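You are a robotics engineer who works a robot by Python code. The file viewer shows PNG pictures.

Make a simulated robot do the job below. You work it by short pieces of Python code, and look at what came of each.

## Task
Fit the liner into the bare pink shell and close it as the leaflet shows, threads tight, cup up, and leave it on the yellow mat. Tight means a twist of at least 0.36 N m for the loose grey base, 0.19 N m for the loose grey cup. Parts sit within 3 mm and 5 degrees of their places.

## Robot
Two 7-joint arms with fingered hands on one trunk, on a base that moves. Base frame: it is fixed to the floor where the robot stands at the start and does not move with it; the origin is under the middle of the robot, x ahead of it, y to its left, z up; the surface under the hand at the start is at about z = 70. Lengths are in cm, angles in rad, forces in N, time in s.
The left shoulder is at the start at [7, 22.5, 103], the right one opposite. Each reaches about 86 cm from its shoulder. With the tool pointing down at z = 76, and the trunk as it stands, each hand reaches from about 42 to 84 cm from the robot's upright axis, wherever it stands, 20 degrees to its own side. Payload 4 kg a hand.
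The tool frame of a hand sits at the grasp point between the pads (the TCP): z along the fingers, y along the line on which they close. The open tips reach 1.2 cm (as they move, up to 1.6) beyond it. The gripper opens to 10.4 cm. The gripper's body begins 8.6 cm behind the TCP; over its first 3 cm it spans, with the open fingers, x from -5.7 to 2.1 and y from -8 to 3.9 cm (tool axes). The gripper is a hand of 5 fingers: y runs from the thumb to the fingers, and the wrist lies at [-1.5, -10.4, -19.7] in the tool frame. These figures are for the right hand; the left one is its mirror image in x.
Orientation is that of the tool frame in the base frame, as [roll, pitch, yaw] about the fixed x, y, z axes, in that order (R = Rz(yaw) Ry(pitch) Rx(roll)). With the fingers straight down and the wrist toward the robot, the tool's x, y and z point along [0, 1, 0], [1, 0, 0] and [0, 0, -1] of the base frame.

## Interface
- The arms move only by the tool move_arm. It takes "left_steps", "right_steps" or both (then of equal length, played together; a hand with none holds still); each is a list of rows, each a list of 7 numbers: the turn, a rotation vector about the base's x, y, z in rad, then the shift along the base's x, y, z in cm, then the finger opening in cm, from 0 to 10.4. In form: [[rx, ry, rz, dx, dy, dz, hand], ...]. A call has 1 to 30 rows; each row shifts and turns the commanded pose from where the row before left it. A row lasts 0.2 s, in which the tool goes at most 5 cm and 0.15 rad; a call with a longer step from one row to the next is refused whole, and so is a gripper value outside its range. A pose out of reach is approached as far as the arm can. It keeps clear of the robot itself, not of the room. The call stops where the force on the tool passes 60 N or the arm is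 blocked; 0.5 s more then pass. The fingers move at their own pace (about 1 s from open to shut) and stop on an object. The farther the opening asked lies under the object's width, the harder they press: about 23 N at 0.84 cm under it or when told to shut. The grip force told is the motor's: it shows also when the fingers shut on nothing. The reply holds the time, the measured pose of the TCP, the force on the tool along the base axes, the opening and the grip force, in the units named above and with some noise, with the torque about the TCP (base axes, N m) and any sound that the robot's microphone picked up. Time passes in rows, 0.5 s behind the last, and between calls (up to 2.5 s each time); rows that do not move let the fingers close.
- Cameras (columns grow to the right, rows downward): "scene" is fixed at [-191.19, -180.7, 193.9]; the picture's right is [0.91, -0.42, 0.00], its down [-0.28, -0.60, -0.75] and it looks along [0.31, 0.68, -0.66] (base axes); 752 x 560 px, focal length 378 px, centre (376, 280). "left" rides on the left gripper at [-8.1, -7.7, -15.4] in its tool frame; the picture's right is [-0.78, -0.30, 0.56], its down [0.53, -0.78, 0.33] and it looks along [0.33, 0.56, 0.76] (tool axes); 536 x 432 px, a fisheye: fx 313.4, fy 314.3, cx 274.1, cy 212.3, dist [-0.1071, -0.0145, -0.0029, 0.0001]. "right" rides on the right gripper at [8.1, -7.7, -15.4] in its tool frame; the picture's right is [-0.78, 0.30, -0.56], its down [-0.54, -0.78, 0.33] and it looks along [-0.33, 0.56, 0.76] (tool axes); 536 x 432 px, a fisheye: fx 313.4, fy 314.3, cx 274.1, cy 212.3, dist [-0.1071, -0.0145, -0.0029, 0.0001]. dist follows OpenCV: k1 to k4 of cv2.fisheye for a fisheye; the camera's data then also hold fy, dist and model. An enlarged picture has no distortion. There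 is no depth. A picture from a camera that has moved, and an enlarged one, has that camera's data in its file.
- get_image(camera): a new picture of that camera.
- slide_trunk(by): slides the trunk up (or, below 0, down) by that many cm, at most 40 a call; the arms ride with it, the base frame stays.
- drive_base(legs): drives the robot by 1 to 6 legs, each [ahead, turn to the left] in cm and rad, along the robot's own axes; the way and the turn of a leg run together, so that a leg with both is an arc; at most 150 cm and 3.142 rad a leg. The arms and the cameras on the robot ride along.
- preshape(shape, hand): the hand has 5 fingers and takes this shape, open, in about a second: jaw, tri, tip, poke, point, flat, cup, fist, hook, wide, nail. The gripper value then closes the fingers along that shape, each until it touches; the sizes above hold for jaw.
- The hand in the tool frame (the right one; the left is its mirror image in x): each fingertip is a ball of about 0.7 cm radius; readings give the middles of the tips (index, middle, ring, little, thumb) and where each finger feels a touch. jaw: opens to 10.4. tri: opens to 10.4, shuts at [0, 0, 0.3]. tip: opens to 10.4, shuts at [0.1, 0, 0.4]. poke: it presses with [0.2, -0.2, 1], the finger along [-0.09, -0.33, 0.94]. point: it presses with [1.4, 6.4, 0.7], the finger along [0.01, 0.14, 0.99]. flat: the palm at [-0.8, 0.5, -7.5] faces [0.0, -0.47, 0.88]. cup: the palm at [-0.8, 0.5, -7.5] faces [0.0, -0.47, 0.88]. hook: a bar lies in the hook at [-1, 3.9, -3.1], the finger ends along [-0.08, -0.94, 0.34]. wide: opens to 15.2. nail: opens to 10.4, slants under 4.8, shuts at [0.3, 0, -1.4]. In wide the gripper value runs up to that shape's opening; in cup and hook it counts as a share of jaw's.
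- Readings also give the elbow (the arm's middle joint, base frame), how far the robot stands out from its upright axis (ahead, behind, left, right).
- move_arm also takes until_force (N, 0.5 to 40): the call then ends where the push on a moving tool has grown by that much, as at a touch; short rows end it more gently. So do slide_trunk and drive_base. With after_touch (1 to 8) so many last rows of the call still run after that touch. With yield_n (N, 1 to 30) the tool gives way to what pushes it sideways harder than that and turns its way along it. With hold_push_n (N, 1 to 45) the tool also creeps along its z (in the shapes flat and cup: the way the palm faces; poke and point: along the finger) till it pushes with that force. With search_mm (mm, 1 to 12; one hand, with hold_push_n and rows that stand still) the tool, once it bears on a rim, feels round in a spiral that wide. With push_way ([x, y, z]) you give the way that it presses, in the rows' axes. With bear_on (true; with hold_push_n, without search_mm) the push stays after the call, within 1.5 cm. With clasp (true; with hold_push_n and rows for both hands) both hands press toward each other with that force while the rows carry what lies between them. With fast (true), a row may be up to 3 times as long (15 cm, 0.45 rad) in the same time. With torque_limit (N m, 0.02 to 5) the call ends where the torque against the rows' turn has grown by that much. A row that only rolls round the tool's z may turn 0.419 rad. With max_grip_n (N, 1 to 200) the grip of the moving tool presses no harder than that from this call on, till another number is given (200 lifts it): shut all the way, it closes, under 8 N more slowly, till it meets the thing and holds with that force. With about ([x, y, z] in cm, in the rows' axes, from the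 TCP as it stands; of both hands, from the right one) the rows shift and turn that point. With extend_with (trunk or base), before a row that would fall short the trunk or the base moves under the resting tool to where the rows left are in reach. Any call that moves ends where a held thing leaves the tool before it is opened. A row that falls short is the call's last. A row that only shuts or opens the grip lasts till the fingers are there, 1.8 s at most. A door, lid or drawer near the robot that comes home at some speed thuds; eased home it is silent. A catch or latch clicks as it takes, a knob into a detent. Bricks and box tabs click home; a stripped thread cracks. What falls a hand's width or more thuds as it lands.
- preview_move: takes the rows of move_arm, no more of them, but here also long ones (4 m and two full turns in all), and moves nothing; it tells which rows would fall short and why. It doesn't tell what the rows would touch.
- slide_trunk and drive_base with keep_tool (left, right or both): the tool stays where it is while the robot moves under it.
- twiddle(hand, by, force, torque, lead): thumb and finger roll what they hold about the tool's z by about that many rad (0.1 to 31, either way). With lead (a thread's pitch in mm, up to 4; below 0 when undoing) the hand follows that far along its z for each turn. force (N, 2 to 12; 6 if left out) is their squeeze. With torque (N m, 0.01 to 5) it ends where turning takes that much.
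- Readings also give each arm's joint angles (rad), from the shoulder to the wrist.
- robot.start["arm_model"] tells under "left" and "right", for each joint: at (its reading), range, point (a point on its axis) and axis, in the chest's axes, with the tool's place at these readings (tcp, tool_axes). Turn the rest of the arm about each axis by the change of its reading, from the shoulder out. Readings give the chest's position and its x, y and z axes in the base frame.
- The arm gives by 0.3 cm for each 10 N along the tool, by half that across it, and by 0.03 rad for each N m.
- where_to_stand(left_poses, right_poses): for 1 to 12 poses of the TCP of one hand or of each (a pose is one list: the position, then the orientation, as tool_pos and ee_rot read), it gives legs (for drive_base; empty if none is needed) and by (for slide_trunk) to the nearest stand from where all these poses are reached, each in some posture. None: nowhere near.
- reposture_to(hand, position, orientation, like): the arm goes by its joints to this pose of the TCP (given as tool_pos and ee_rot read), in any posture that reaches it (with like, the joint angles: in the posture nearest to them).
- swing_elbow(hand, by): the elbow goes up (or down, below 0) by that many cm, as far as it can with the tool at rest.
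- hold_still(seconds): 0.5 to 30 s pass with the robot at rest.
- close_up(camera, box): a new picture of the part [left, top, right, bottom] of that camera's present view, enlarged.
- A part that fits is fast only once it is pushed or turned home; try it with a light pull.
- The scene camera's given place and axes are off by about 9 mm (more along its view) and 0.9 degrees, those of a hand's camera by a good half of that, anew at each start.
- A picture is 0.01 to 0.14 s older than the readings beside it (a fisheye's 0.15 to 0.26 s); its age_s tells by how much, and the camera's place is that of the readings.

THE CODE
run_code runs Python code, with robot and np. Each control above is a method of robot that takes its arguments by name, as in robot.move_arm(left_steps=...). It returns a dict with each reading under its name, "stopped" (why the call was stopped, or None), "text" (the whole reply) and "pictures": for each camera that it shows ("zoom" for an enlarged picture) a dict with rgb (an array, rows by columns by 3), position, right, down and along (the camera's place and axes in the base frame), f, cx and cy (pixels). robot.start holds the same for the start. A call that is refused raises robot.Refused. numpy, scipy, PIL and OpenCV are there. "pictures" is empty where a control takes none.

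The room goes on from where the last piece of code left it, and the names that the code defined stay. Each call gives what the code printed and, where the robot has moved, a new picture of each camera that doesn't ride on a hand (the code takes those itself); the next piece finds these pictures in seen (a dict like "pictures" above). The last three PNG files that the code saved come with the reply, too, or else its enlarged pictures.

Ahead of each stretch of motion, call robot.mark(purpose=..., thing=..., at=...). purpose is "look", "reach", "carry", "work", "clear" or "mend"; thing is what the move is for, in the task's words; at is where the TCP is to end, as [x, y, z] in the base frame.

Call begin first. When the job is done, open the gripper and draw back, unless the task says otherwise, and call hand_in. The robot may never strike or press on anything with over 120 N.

Request:
begin()

```text
The code runs in /workdir/runs/start0.
time: 0.0
left_tool_pos: [58.72, 17.8, 104.95]
left_ee_rot: [-3.14, 0.0, 1.57]
left_wrist_force: [-0.4, -0.4, 0.3]
left_wrist_torque: [-0.03, 0.07, -0.03]
left_width: 10.36
left_grasp_force: 0.1
left_shape: jaw
left_fingertips: [[-0.62, 5.85, 0.31], [1.16, 5.88, 0.43], [2.81, 5.96, -0.01], [4.3, 5.68, -1.88], [-0.01, -5.96, 0.18]]
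left_joint angles: [1.48, 0.492, -0.698, 1.637, 0.904, -1.984, 0.709]
left_elbow: [36.46, 37.16, 101.84]
right_tool_pos: [48.48, -18.8, 103.82]
right_ee_rot: [-3.141, -0.002, 1.569]
right_wrist_force: [-0.1, 0.3, -0.2]
right_wrist_torque: [0.0, -0.02, -0.02]
right_width: 10.37
right_grasp_force: 0.1
right_shape: jaw
right_fingertips: [[0.62, 5.71, 0.35], [-1.06, 5.88, 0.34], [-2.83, 5.9, -0.01], [-4.2, 5.75, -1.85], [0.06, -5.84, 0.21]]
right_joint angles: [1.705, 0.824, -1.012, 2.032, 1.33, -1.864, 1.075]
right_elbow: [30.14, -45.44, 106.99]
trunk travel left (down, up): [-52.5, 41.5]
robot x, y, heading: [-0.12, -0.04, 0.002]
stands out: [66.3, 27.0, 44.9, 53.2]
chest position: [-0.02, -0.07, 103.06]
chest axes: [[1.0, 0.0, -0.0002], [0.0, 1.0, 0.0], [0.0002, 0.0, 1.0]]
at 0 s; pictures: scene
```

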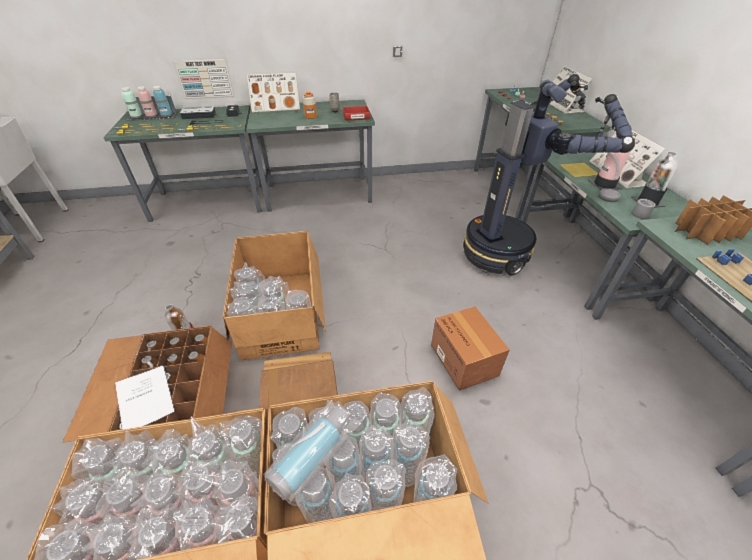

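```python
from PIL import Image
import numpy as np, cv2
def save(p,name):
    Image.fromarray(np.asarray(p['rgb']).astype(np.uint8)).save(name)
r=robot.close_up(camera='scene',box=[555,120,695,230]); 
print(r['text']); 
z=r['pictures']['zoom']; save(z,'a.png'); print({k:v for k,v in z.items() if k!='rgb'}, z['rgb'].shape)
L=robot.get_image(camera='left')['pictures']['left']; save(L,'l.png')
R=robot.get_image(camera='right')['pictures']['right']; save(R,'r.png')
print({k:v for k,v in L.items() if k!='rgb'})
print(robot.start.keys())
print(robot.start['arm_model'])
```

```text
5.09 times; it has an f, cx and cy of its own
{'position': array([-191.19, -180.7 ,  193.9 ]), 'right': array([ 0.9094, -0.416 ,  0.    ]), 'down': array([-0.2766, -0.6046, -0.7469]), 'along': array([ 0.3107,  0.6792, -0.6649]), 'f': 1923.4, 'cx': -891.6, 'cy': 814.5, 'age_s': 0.014} (560, 752, 3)
{'position': array([ 51.01,   9.74, 120.29]), 'right': array([-0.2981, -0.7761, -0.5557]), 'down': array([-0.777 ,  0.5354, -0.3311]), 'along': array([ 0.5545,  0.3331, -0.7627]), 'f': 313.4, 'cx': 274.1, 'cy': 212.3, 'fy': 314.3, 'dist': array([-1.071e-01, -1.450e-02, -2.900e-03,  1.000e-04]), 'model': 'fisheye', 'age_s': 0.221}
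dict_keys(['stopped', 'text', 'time', 'left_tool_pos', 'left_ee_rot', 'left_wrist_force', 'left_wrist_torque', 'left_width', 'left_grasp_force', 'left_shape', 'left_fingertips', 'left_joint angles', 'left_elbow', 'right_tool_pos', 'right_ee_rot', 'right_wrist_force', 'right_wrist_torque', 'right_width', 'right_grasp_force', 'right_shape', 'right_fingertips', 'right_joint angles', 'right_elbow', 'trunk travel left (down, up)', 'robot x, y, heading', 'stands out', 'chest position', 'chest axes', 'pictures', 'arm_model'])
{'left': {'at': [1.47986, 0.49236, -0.69831, 1.63677, 0.90356, -1.98374, 0.7093], 'range': [[-1.15192, 2.96706], [-0.40143, 2.56563], [-2.56563, 2.56563], [0.03491, 2.51327], [-2.86234, 2.86234], [-2.00713, 2.00713], [-3.00197, 3.00197]], 'point': [[6.98, 15.5, 0.01], [6.98, 22.5, 0.01], [15.67, 27.18, -0.78], [36.69, 36.97, -1.16], [41.59, 31.92, 6.11], [48.2, 19.35, 21.68], [51.51, 19.35, 17.29]], 'axis': [[0.0, -1.0, 0.0], [0.0907, 0.0, 0.9959], [-0.8776, -0.4727, 0.0799], [0.3023, -0.675, -0.6731], [-0.3134, 0.5965, -0.7389], [-0.5201, -0.7589, -0.392], [-0.6019, 0.0001, 0.7986]], 'slides': [False, False, False, False, False, False, False], 'tcp': [58.65, 17.85, 1.96], 'tool_axes': [[0.0, 1.0, -0.0001], [1.0, 0.0, 0.0001], [0.0001, -0.0001, -1.0]]}, 'right': {'at': [1.70466, 0.82449, -1.01177, 2.03104, 1.32994, -1.86454, 1.07547], 'range': [[-1.15192, 2.96706], [-0.40143, 2.56563], [-2.56563, 2.56563], [0.03491, 2.51327], [-2.86234, 2.86234], [-2.00713, 2.00713], [-3.00197, 3.00197]], 'point': [[6.98, -15.5, 0.01], [6.98, -22.5, 0.01], [13.64, -29.77, 0.91], [30.28, -45.57, 4.22], [33.86, -38.03, 9.94], [37.86, -20.28, 20.58], [41.18, -20.28, 16.19]], 'axis': [[0.0, -1.0, 0.0], [0.1337, 0.0, -0.991], [0.6729, -0.7341, 0.0908], [-0.4992, -0.36, 0.7882],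 [0.1902, 0.8419, 0.505], [0.702, -0.4763, 0.5296], [0.6019, -0.0008, -0.7986]], 'slides': [False, False, False, False, False, False, False], 'tcp': [48.31, -18.79, 0.86], 'tool_axes': [[0.0014, 1.0, 0.0001], [1.0, -0.0014, 0.0001], [0.0001, 0.0001, -1.0]]}}
at 0 s; pictures: a.png, l.png, r.png
```

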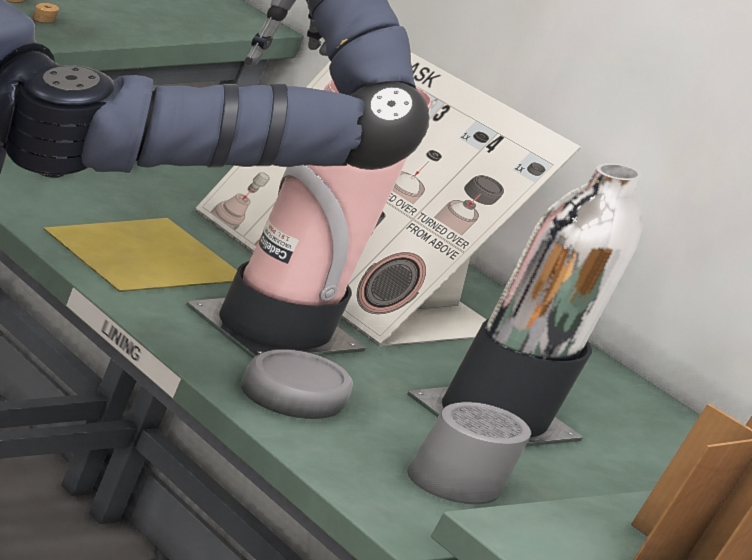

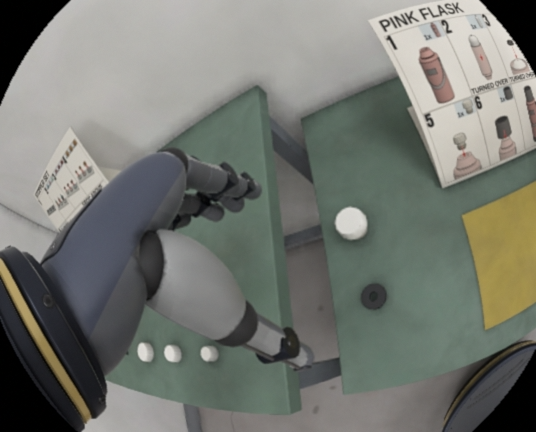

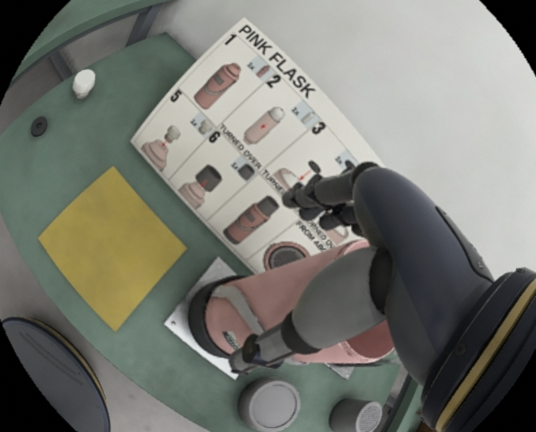

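```python
def zoom(cam,box,name):
    r=robot.close_up(camera=cam,box=box); z=r['pictures']['zoom']; save(z,name); print(r['text'], z['rgb'].shape); return z
z1=zoom('right',[125,10,395,290],'a.png')
z2=zoom('left',[360,0,536,195],'b.png')
z3=zoom('right',[190,20,340,160],'c.png')
```

```text
1.35 times; it has an f, cx and cy of its own (536, 536, 3)
0.82 times; it has an f, cx and cy of its own (536, 536, 3)
2.77 times; it has an f, cx and cy of its own (536, 536, 3)
at 0 s; pictures: a.png, b.png, c.png
```

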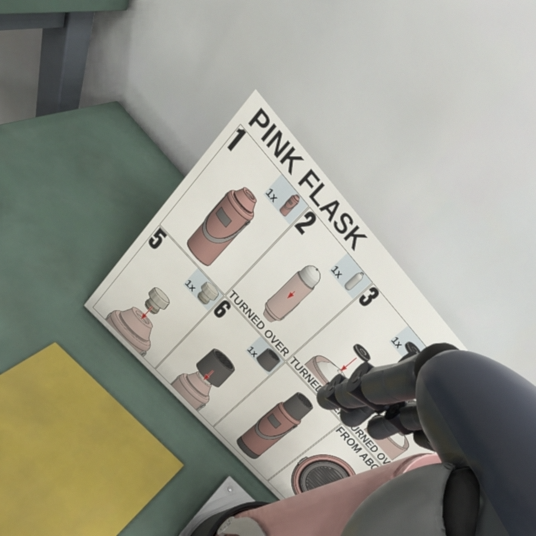

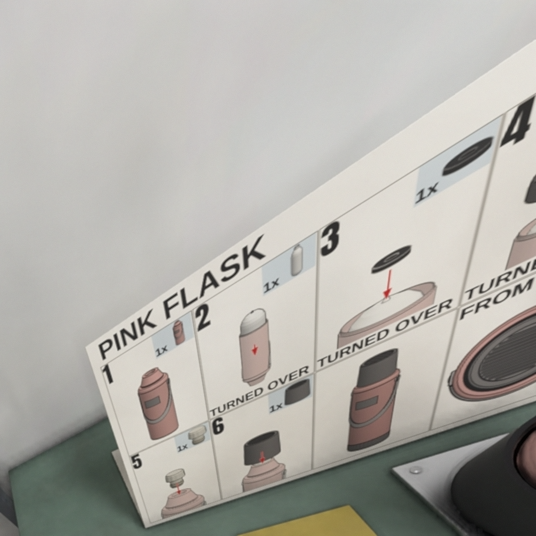

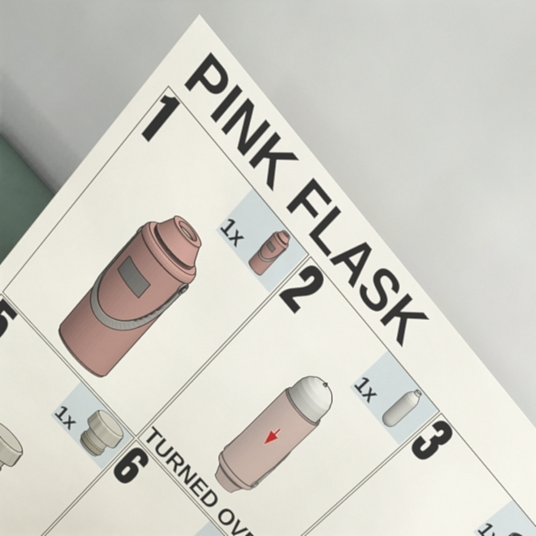

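```python
z1=zoom('left',[455,20,536,110],'a.png')
z2=zoom('left',[420,90,536,190],'b.png')
z3=zoom('scene',[615,125,675,190],'c.png')
```

```text
0.99 times; it has an f, cx and cy of its own (536, 536, 3)
1.42 times; it has an f, cx and cy of its own (536, 536, 3)
8.62 times; it has an f, cx and cy of its own (560, 752, 3)
at 0 s; pictures: a.png, b.png, c.png
```

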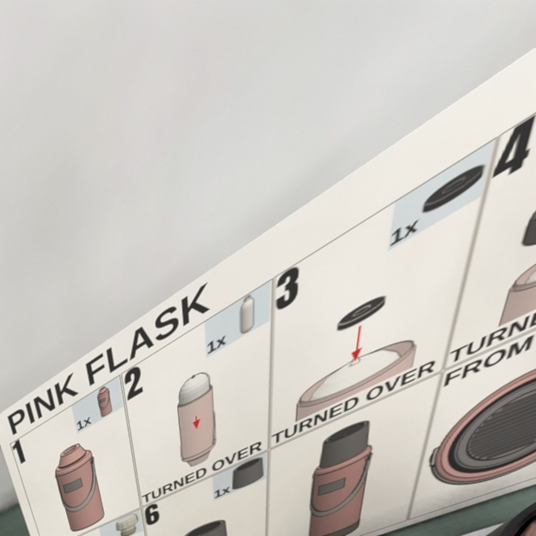

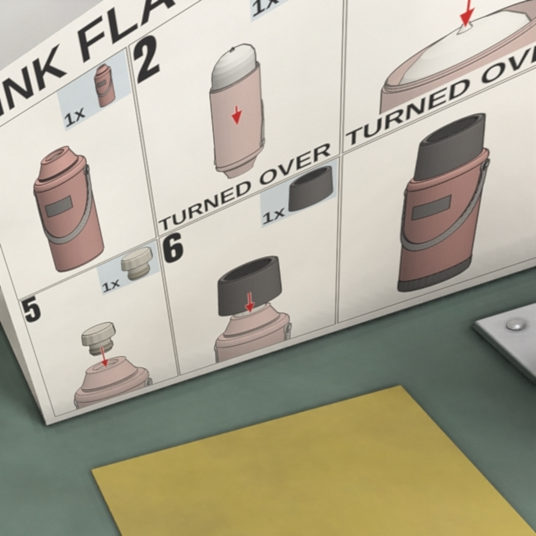

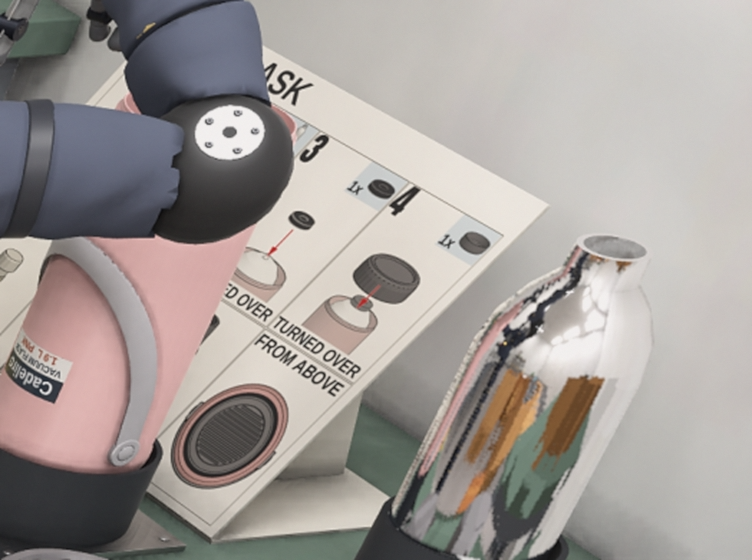

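```python
z1=zoom('left',[320,195,410,320],'a.png')
z2=zoom('right',[225,340,400,432],'b.png')
z3=zoom('right',[20,55,110,145],'c.png')
```

```text
3.71 times; it has an f, cx and cy of its own (536, 536, 3)
2.06 times; it has an f, cx and cy of its own (536, 536, 3)
0.90 times; it has an f, cx and cy of its own (536, 536, 3)
at 0 s; pictures: a.png, b.png, c.png
```

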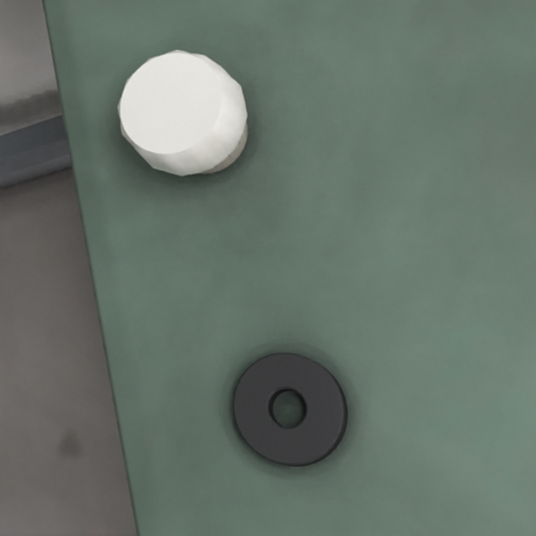

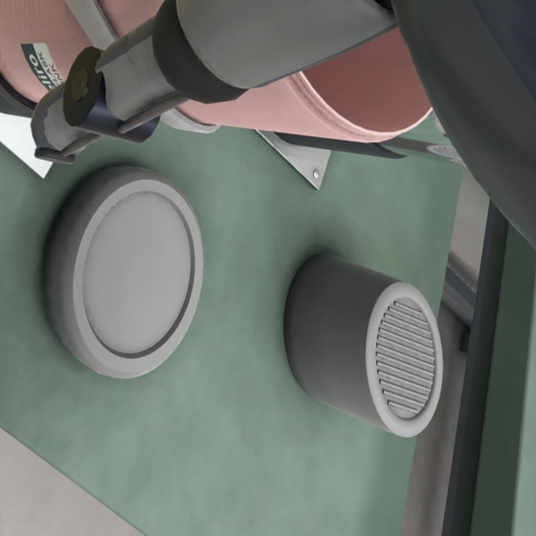

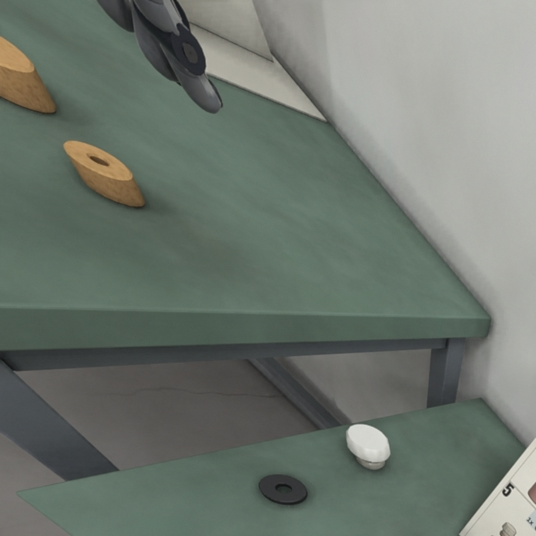

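```python
from scipy.spatial.transform import Rotation as Rot
from scipy.optimize import least_squares
from PIL import ImageDraw
def ray(p,u,v):
    if p.get('model')=='fisheye':
        K=np.array([[p['f'],0,p['cx']],[0,p['fy'],p['cy']],[0,0,1.]])
        x,y=cv2.fisheye.undistortPoints(np.array([[[u,v]]],float),K,np.array(p['dist'],float))[0,0]
    else:
        x=(u-p['cx'])/p['f']; y=(v-p['cy'])/p.get('fy',p['f'])
    d=x*np.array(p['right'])+y*np.array(p['down'])+np.array(p['along'])
    return np.array(p['position'],float), d/np.linalg.norm(d)
def proj(p,P):
    P=np.atleast_2d(np.array(P,float))-np.array(p['position'])
    c=np.stack([P@np.array(p['right']),P@np.array(p['down']),P@np.array(p['along'])],1)
    if p.get('model')=='fisheye':
        r=np.hypot(c[:,0],c[:,1]); th=np.arctan2(r,c[:,2]); k=p['dist']
        td=th*(1+k[0]*th**2+k[1]*th**4+k[2]*th**6+k[3]*th**8)
        s=td/np.maximum(r,1e-9)
        return np.stack([p['f']*c[:,0]*s+p['cx'],p['fy']*c[:,1]*s+p['cy']],1)
    return np.stack([p['f']*c[:,0]/c[:,2]+p['cx'],p.get('fy',p['f'])*c[:,1]/c[:,2]+p['cy']],1)
def onz(p,u,v,z):
    o,d=ray(p,u,v); return o+d*(z-o[2])/d[2]
def tri(obs):
    A=np.zeros((3,3));b=np.zeros(3);rs=[]
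    for p,u,v in obs:
        o,d=ray(p,u,v); M=np.eye(3)-np.outer(d,d); A+=M;b+=M@o; rs.append((o,M))
    X=np.linalg.solve(A,b); return X,[round(float(np.linalg.norm(M@(X-o))),2) for o,M in rs]
np.set_printoptions(precision=2,suppress=True)
zp=z1; zb=z2; zq=z3
print({k:v for k,v in z2.items() if k!='rgb'})
S=robot.get_image(camera='scene')['pictures']['scene']
s1=zoom('scene',[585,130,685,225],'a.png')
r1=zoom('right',[160,230,400,400],'b.png')
r2=zoom('right',[30,160,240,345],'c.png')
print('stopper',tri([(zp,171,103),(zq,368,439)]))
print('pad',tri([(zp,288,408),(zq,283,488)]))
```

```text
{'position': array([ 40.53, -10.62, 119.2 ]), 'right': array([ 0.29, -0.78,  0.56]), 'down': array([-0.78, -0.53, -0.33]), 'along': array([ 0.55, -0.34, -0.76]), 'f': 646.8, 'cx': 136.7, 'cy': -222.7, 'age_s': 0.184}
5.89 times; it has an f, cx and cy of its own (560, 752, 3)
1.66 times; it has an f, cx and cy of its own (536, 536, 3)
1.30 times; it has an f, cx and cy of its own (536, 536, 3)
stopper (array([75.28, 18.11, 72.37]), [0.02, 0.02])
pad (array([62.24, 20.51, 68.74]), [0.17, 0.17])
at 0 s; pictures: a.png, b.png, c.png
```

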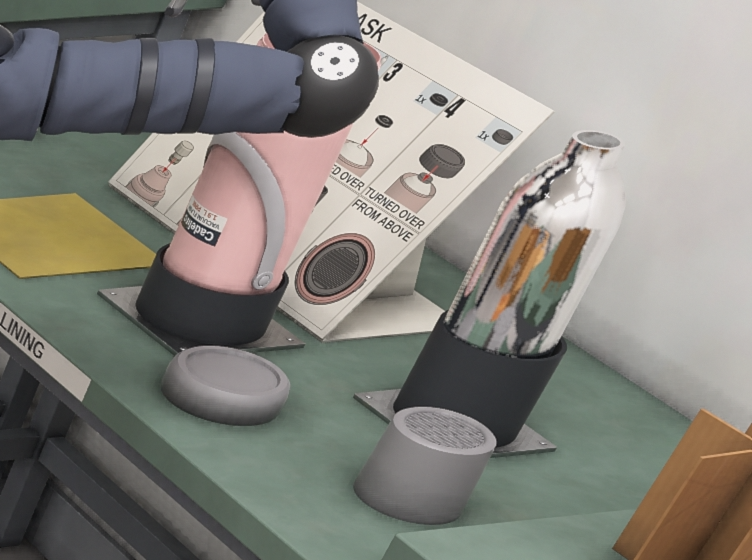

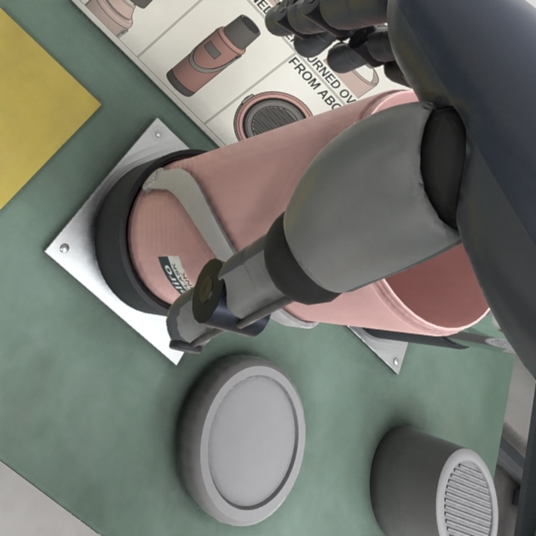

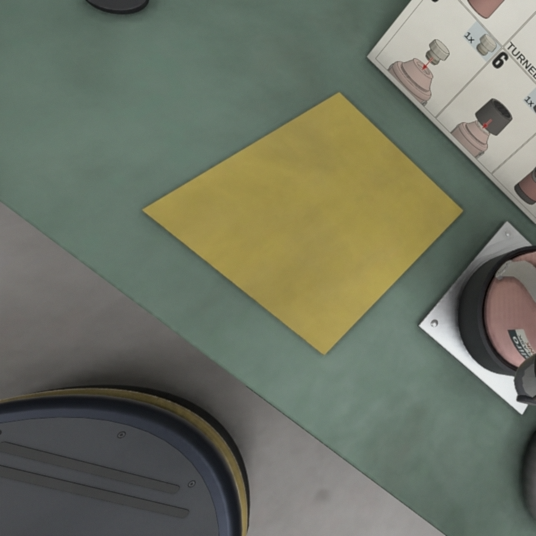

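```python
l1=zoom('left',[440,150,536,340],'a.png')
s2=zoom('scene',[545,135,645,210],'b.png')
l2=zoom('left',[290,90,536,410],'c.png')
for n,(u,v) in dict(m1=(142,210),m2=(339,92),m3=(463,211),m4=(325,355),pl1=(419,324),pl2=(507,221)).items():
    print(n,onz(r2,u,v,68.5),onz(r2,u,v,70))
```

```text
1.43 times; it has an f, cx and cy of its own (536, 536, 3)
7.47 times; it has an f, cx and cy of its own (560, 752, 3)
0.58 times; it has an f, cx and cy of its own (536, 536, 3)
m1 [45.83  5.11 68.5 ] [45.67  4.64 70.  ]
m2 [65.69 -0.14 68.5 ] [64.94 -0.45 70.  ]
m3 [ 60.34 -19.98  68.5 ] [ 59.75 -19.71  70.  ]
m4 [ 40.59 -14.75  68.5 ] [ 40.59 -14.63  70.  ]
pl1 [ 46.37 -21.62  68.5 ] [ 46.2  -21.29  70.  ]
pl2 [ 62.18 -25.91  68.5 ] [ 61.54 -25.46  70.  ]
at 0 s; pictures: a.png, b.png, c.png
```

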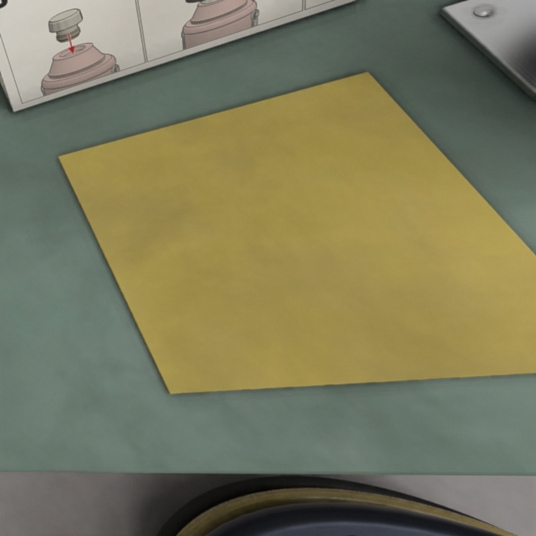

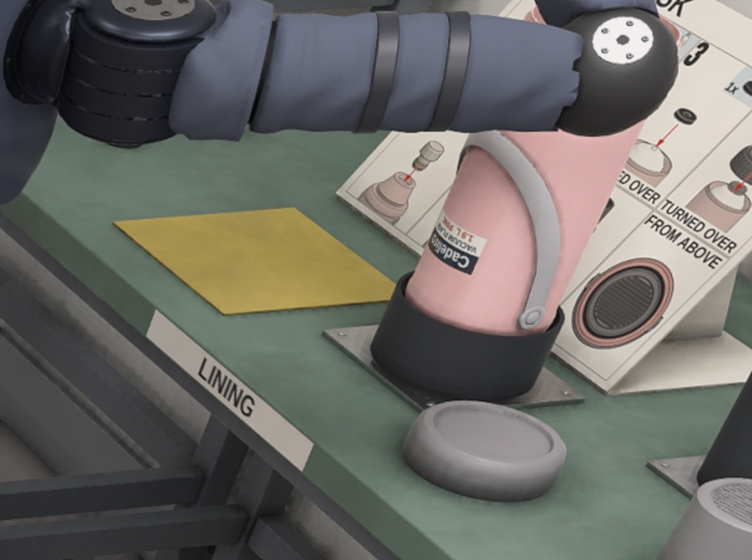

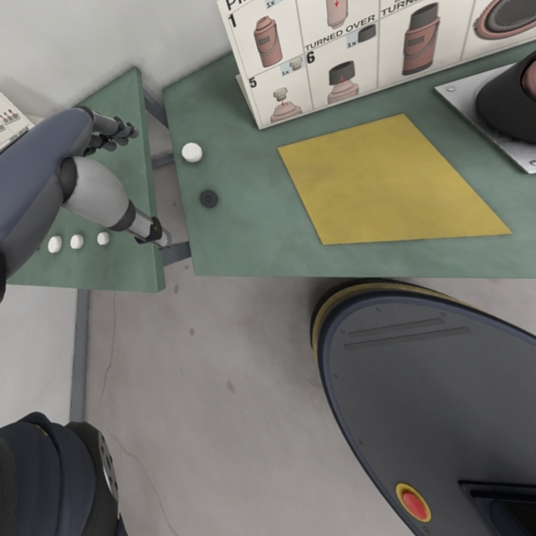

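```python
print('m1',tri([(r2,142,210),(l1,170,394)]),tri([(r2,142,210),(l1,170,394),(s2,113,222)]))
print('m2',tri([(r2,339,92),(l1,58,156)]),tri([(r2,339,92),(l1,58,156),(s2,295,208)]))
print('m3',tri([(r2,463,211),(l1,369,71)]))
print('m4',tri([(r2,325,355),(l2,513,233)]),tri([(r2,325,355),(s2,224,314)]))
print('pl2',tri([(r2,507,221),(l1,441,9)]))
print('pl1',tri([(r2,419,324),(s2,322,331)]))
print('leaf',tri([(r2,367,57),(l1,14,111)]),tri([(r2,367,57),(s2,336,193)]))
print('stop scene ray check')
for P in ([45.7,4.7,69.5],[65,-0.4,69.5],[40.6,-14.6,69.5]): print(proj(s2,P))
```

```text
m1 (array([45.65,  5.11, 68.76]), [0.17, 0.17]) (array([45.47,  5.27, 70.38]), [0.73, 0.21, 0.76])
m2 (array([65.68, -0.12, 68.44]), [0.03, 0.03]) (array([64.7 ,  0.18, 70.5 ]), [0.72, 0.37, 0.72])
m3 (array([ 60.24, -19.94,  68.93]), [0.08, 0.08])
m4 (array([ 40.54, -14.67,  69.26]), [0.05, 0.05]) (array([ 40.2 , -14.08,  70.61]), [0.63, 0.63])
pl2 (array([ 62.03, -25.8 ,  68.92]), [0.03, 0.03])
pl1 (array([ 45.69, -20.6 ,  70.84]), [0.64, 0.64])
leaf (array([71.99,  0.19, 68.49]), [0.0, 0.0]) (array([69.63,  0.  , 71.48]), [0.65, 0.65])
stop scene ray check
[[123.13 236.09]]
[[305.72 221.29]]
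[[234.8  327.51]]
at 0 s; pictures: none, as the robot has not moved
```

```python
ZT=68.7
pts=[(s2,113,222,onz(r2,142,210,ZT+.15)),(s2,295,208,onz(r2,339,92,ZT+.15)),(s2,224,314,onz(r2,325,355,ZT+.15)),(s2,322,331,onz(r2,419,324,ZT+.4)),(s2,336,193,onz(r2,367,57,ZT))]
def corr(p,x):
    q=dict(p); Rm=Rot.from_rotvec(x[:3]).as_matrix()
    for k in('right','down','along'): q[k]=Rm@np.array(p[k])
    q['position']=np.array(p['position'])+x[3:6]; return q
def res(x):
    o=[]
    for p,u,v,P in pts: o+=list((proj(corr(p,x),P)[0]-[u,v])/1.5)
    return np.r_[o,x[:3]/0.012,x[3:]/0.8]
sol=least_squares(res,np.zeros(6)); xs=sol.x; print(xs*[57,57,57,1,1,1],sol.fun)
s1c=corr(s1,xs); s2c=corr(s2,xs)
print('plate1',[onz(s1c,u,v,ZT+.4) for u,v in [(97,290),(305,344)]],onz(r1,176,365,ZT+.4),onz(r1,44,249,ZT+.4),onz(r1,158,117,ZT+.4))
print('plate2',[onz(s1c,u,v,ZT+.4) for u,v in [(353,394),(556,447)]],onz(r1,398,374,ZT+.4), onz(zb,318,190,ZT+.4))
print('base top',tri([(s1c,233,370),(zb,138,273)]))
print('cup top',tri([(s1c,444,429),(zb,404,358)]))
```

```text
[-0.4   0.03 -0.16 -0.59 -0.43  0.2 ] [-2.17 -0.57  0.13 -1.19 -0.76  0.48  1.65  0.05  1.02  1.29 -0.58  0.05
 -0.24 -0.74 -0.53  0.25]
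plate1 [array([ 46.2 , -21.23,  69.1 ]), array([ 57.52, -40.85,  69.1 ])] [ 41.94 -37.19  69.1 ] [ 46.29 -21.41  69.1 ] [ 62.01 -25.77  69.1 ]
plate2 [array([ 52.61, -51.09,  69.1 ]), array([ 62.67, -68.04,  69.1 ])] [ 49.21 -65.65  69.1 ] [ 49.16 -65.58  69.1 ]
base top (array([ 38.68, -45.28,  72.32]), [0.1, 0.1])
cup top (array([ 39.33, -68.22,  77.16]), [0.1, 0.1])
at 0 s; pictures: none, as the robot has not moved
```

```python
def circ(c,r,n=90,ax=(0,0,1)):
    ax=np.array(ax,float);ax/=np.linalg.norm(ax)
    a=np.cross(ax,[0,1,0.01]);a/=np.linalg.norm(a);b=np.cross(ax,a)
    t=np.linspace(0,2*np.pi,n); return np.array(c,float)+r*(np.outer(np.cos(t),a)+np.outer(np.sin(t),b))
def over(p,curves,name,scale=2,box=None):
    im=Image.fromarray(np.asarray(p['rgb']).astype(np.uint8))
    if box is None: box=[0,0,im.width,im.height]
    im=im.crop(box); im=im.resize((int(im.width*scale),int(im.height*scale)),Image.BICUBIC); d=ImageDraw.Draw(im)
    cols=['red','blue','yellow','magenta','cyan','lime','orange']
    for i,c in enumerate(curves):
        uv=(proj(p,c)-box[:2]+0.5)*scale
        if len(uv)==1: u,v=uv[0]; d.line([u-6,v,u+6,v],fill=cols[i%7]); d.line([u,v-6,u,v+6],fill=cols[i%7])
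        else: d.line([tuple(x) for x in uv],fill=cols[i%7])
    im.save(name)
def grid(p,name,scale=2,box=None,step=20):
    im=Image.fromarray(np.asarray(p['rgb']).astype(np.uint8))
    if box is None: box=[0,0,im.width,im.height]
    im=im.crop(box); im=im.resize((int(im.width*scale),int(im.height*scale)),Image.BICUBIC); d=ImageDraw.Draw(im)
    for u in range((box[0]//step+1)*step,box[2],step):
        x=(u-box[0]+.5)*scale; d.line([x,0,x,8],fill='red'); d.text((x+2,8),str(u),fill='red')
        for v in range((box[1]//step+1)*step,box[3],step):
            y=(v-box[1]+.5)*scale; d.ellipse([x-1,y-1,x+1,y+1],fill='red')
    for v in range((box[1]//step+1)*step,box[3],step):
        y=(v-box[1]+.5)*scale; d.line([0,y,8,y],fill='red'); d.text((10,y-5),str(v),fill='red')
    im.save(name)
def fitc(obs,x0,fix={}):
    # horizontal circle x,y,z,r from rim pixels
    def f(x):
        x=x.copy()
        for k,v in fix.items(): x[k]=v
        return [np.hypot(*(onz(p,u,v,x[2])[:2]-x[:2]))-x[3] for p,u,v in obs]
    s=least_squares(f,np.array(x0,float)); x=s.x
    for k,v in fix.items(): x[k]=v
    return x,s.fun
rim=[(r1,378,283),(r1,400,307),(r1,430,326),(r1,450,331),(r1,470,327),(r1,487,312),(r1,375,105),(r1,395,91),(r1,412,90)]
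for z in (96,98,100,102): print(fitc(rim,[52,-31,z,6],{2:z}))
s3=corr(zoom('scene',[635,145,690,225],'c.png'),xs)
r3=zoom('right',[290,230,420,380],'b.png')
grid(s3,'c.png',1.5,step=40); grid(r3,'b.png',1.8,step=40)
```

```text
(array([ 55.2 , -37.6 ,  96.  ,   7.68]), array([ 0.15, -0.04, -0.12, -0.04,  0.04,  0.05, -0.06,  0.03, -0.01]))
(array([ 53.94, -35.27,  98.  ,   7.02]), array([ 0.14, -0.04, -0.11, -0.04,  0.03,  0.05, -0.05,  0.03, -0.01]))
(array([ 52.67, -32.95, 100.  ,   6.36]), array([ 0.12, -0.04, -0.1 , -0.04,  0.03,  0.04, -0.05,  0.03, -0.01]))
(array([ 51.41, -30.62, 102.  ,   5.69]), array([ 0.11, -0.03, -0.09, -0.03,  0.03,  0.04, -0.04,  0.02, -0.01]))
7.00 times; it has an f, cx and cy of its own (560, 752, 3)
2.60 times; it has an f, cx and cy of its own (536, 536, 3)
at 0 s; pictures: c.png, b.png
```

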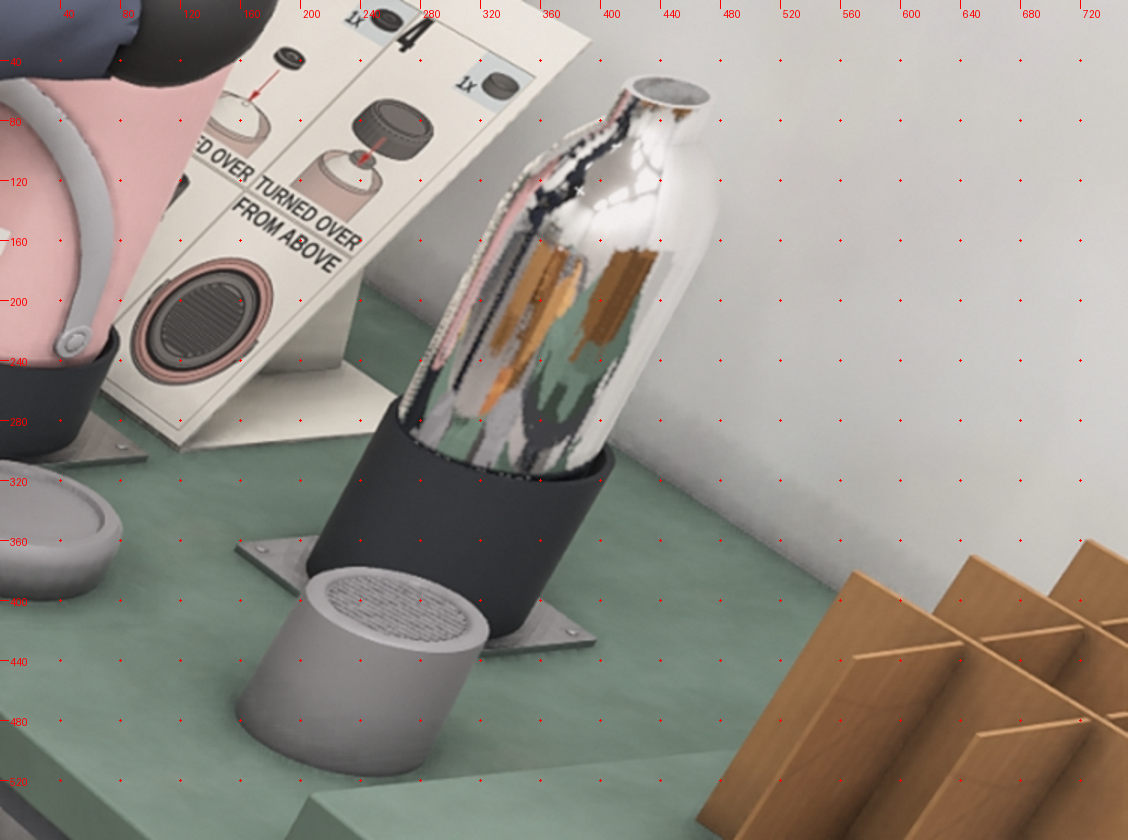

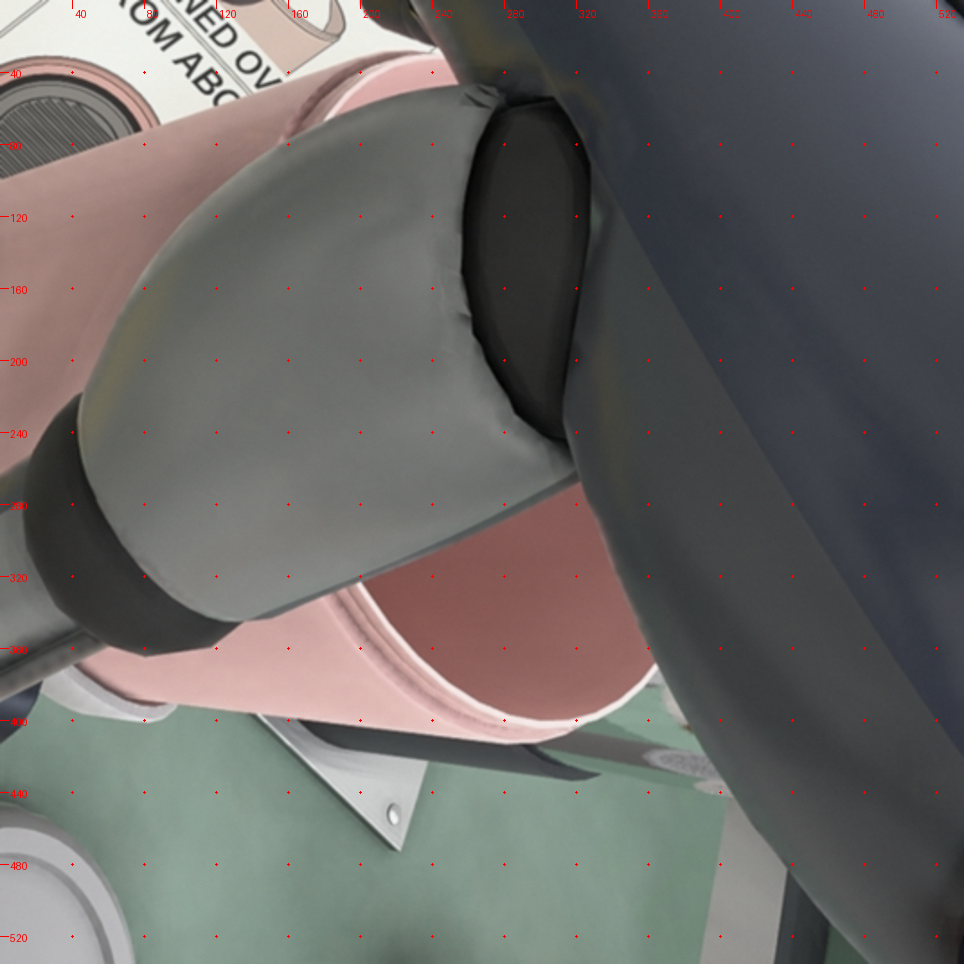

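```python
o,d=ray(s3,446,61)
for z in (96,98,100,101,102): print(z,onz(s3,446,61,z))
o,d=ray(s3,336,291)
for z in (77,78,79,80): print(z,onz(s3,336,291,z))
c2=np.array([58.0,-59.9])
over(s1c,[circ([*c2,100.3],2.2),circ([*c2,91],5.3),circ([*c2,78.6],6.1),circ([*c2,69.1],6.1),circ([52,-31.4,101.3],5.9),circ([52,-31.4,75],7),circ([52,-31.4,69.1],7),
 circ([38.68,-45.28,72.3],5.2),circ([38.68,-45.28,68.7],5.9),circ([39.33,-68.22,77.16],4.4),circ([39.33,-68.22,68.7],4.8)],'a.png',1.6)
over(zb,[circ([38.68,-45.28,72.3],5.2),circ([38.68,-45.28,68.7],5.9),circ([39.33,-68.22,77.16],4.4),circ([39.33,-68.22,68.7],4.8),circ([52,-31.4,101.3],5.9),circ([*c2,78.6],6.1)],'b.png',1.8)
```

```text
96 [ 69.57 -52.87  96.  ]
98 [ 64.24 -55.49  98.  ]
100 [ 58.91 -58.1  100.  ]
101 [ 56.25 -59.41 101.  ]
102 [ 53.59 -60.72 102.  ]
77 [ 63.54 -57.07  77.  ]
78 [ 61.36 -58.13  78.  ]
79 [ 59.18 -59.19  79.  ]
80 [ 57.   -60.25  80.  ]
at 0 s; pictures: a.png, b.png
```

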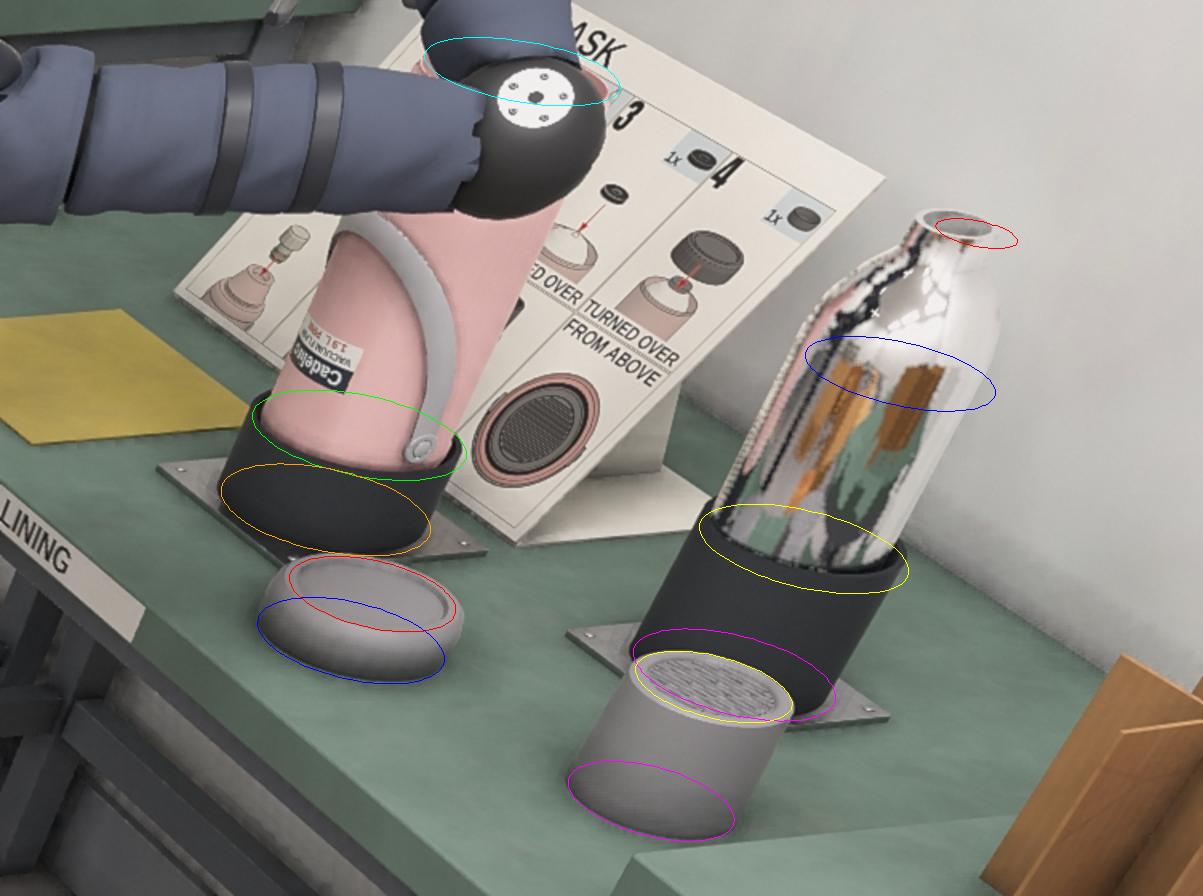

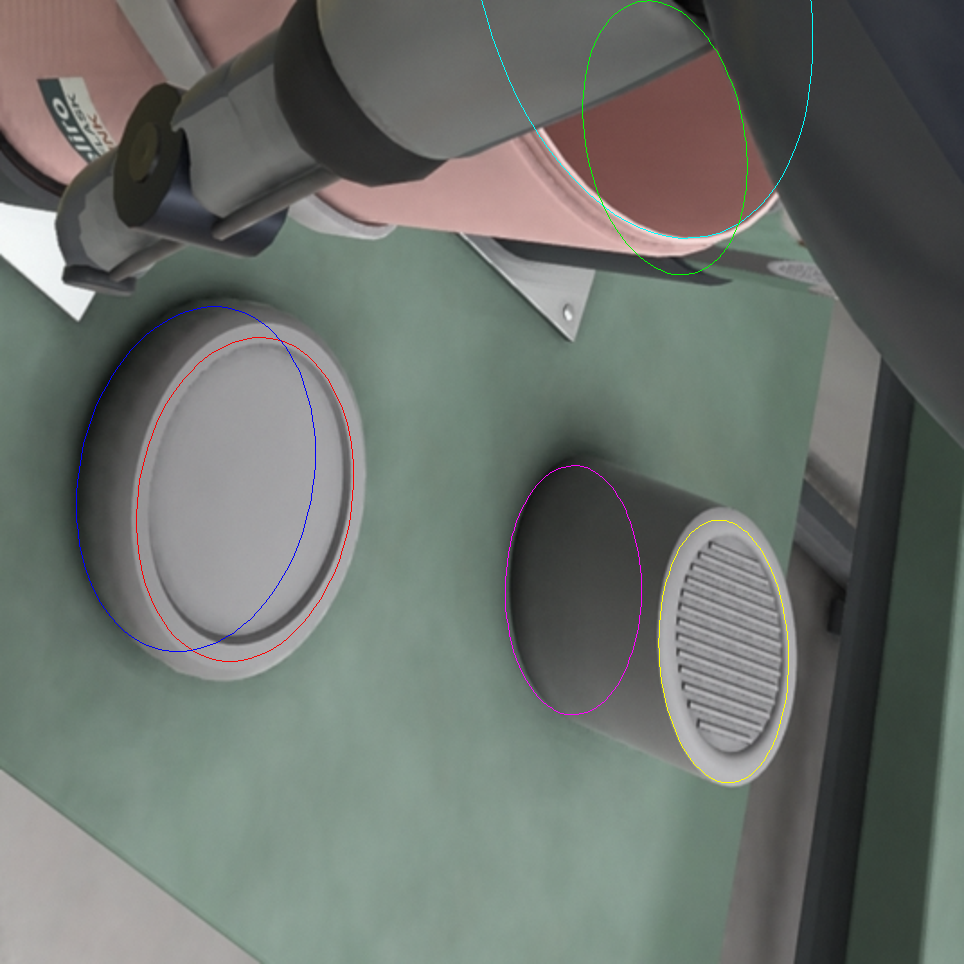

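```python
la=robot.close_up(camera='left',box=[360,0,536,195])['pictures']['zoom']
ra=robot.close_up(camera='right',box=[125,10,395,290])['pictures']['zoom']
TL,_=tri([(la,86,346),(ra,255,90)]); BL,_=tri([(la,146,528),(ra,84,305)])
print(TL,BL)
ex=np.array([-0.253,-0.967,0]); ey=(BL-TL); H=np.linalg.norm(ey); ey/=H; print(H,ey,ey@ex)
def rect(p,x0,x1,y0,y1,s):
    xs_,ys_=np.meshgrid(np.arange(x0,x1,1/s),np.arange(y0,y1,1/s))
    P=TL+xs_.reshape(-1,1)*ex+ys_.reshape(-1,1)*ey
    uv=proj(p,P).astype(np.float32)
    return cv2.remap(np.asarray(p['rgb']).astype(np.uint8),uv[:,0].reshape(xs_.shape),uv[:,1].reshape(xs_.shape),cv2.INTER_CUBIC)
Image.fromarray(rect(la,0,44,0,H+1,24)).save('a.png')
def boxfor(cam_p,x0,x1,y0,y1):
    uv=proj(cam_p,[TL+a*ex+b*ey for a in(x0,x1) for b in (y0,y1)]); return [int(uv[:,0].min()),int(uv[:,1].min()),int(uv[:,0].max())+1,int(uv[:,1].max())+1]
print(boxfor(L,21,31,8,17),boxfor(R,12,21,5,17))
```

```text
[87.08 -3.82 95.53] [71.81  0.21 68.8 ]
31.047336273386914 [-0.49  0.13 -0.86] -0.0011290439100817451
[490, 37, 534, 87] [219, 81, 311, 171]
at 0 s; pictures: a.png
```

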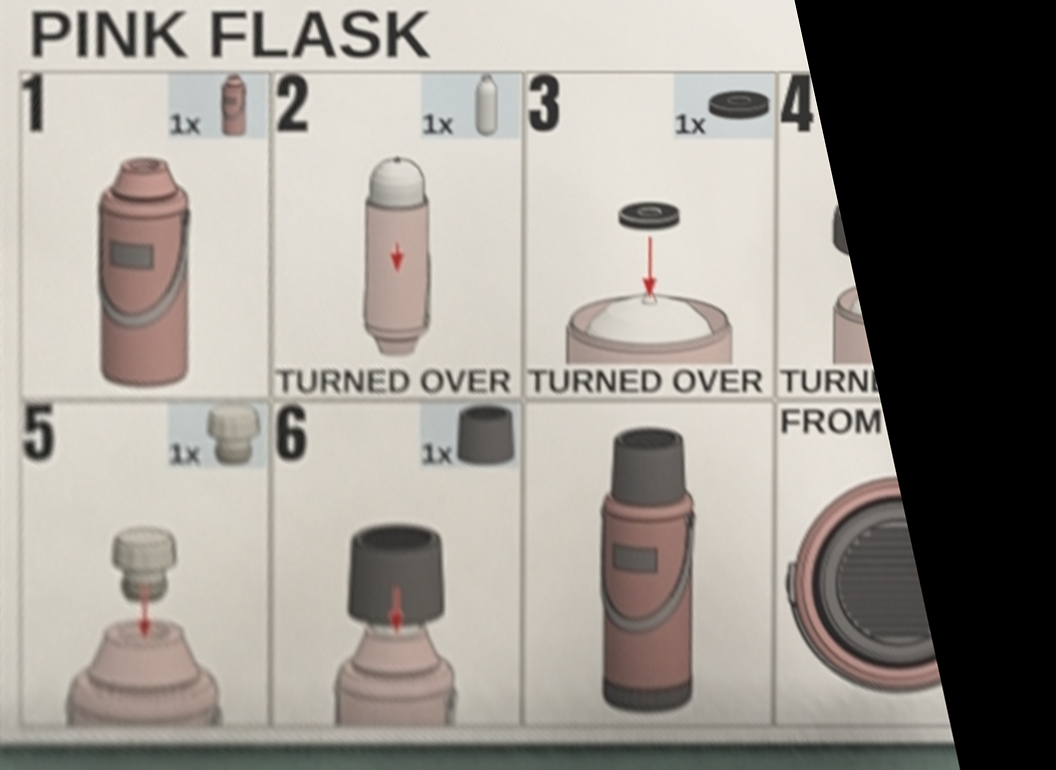

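```python
def tight(cam,cp,x0,x1,y0,y1,s):
    b=boxfor(cp,x0,x1,y0,y1)
    z=robot.close_up(camera=cam,box=b)['pictures']['zoom']; print(b,z['f'])
    return rect(z,x0,x1,y0,y1,s)
a=tight('right',R,13.5,19.5,5.5,15.5,90)
b=tight('left',L,22.5,31.5,7,16,100)
c=tight('right',R,2,10,21,30.5,95)
Image.fromarray(a).save('a.png');Image.fromarray(b).save('b.png');Image.fromarray(c).save('c.png')
```

```text
[231, 90, 303, 159] 1999.5
[492, 32, 534, 80] 359.6
[137, 108, 196, 176] 1999.5
at 0 s; pictures: a.png, b.png, c.png
```

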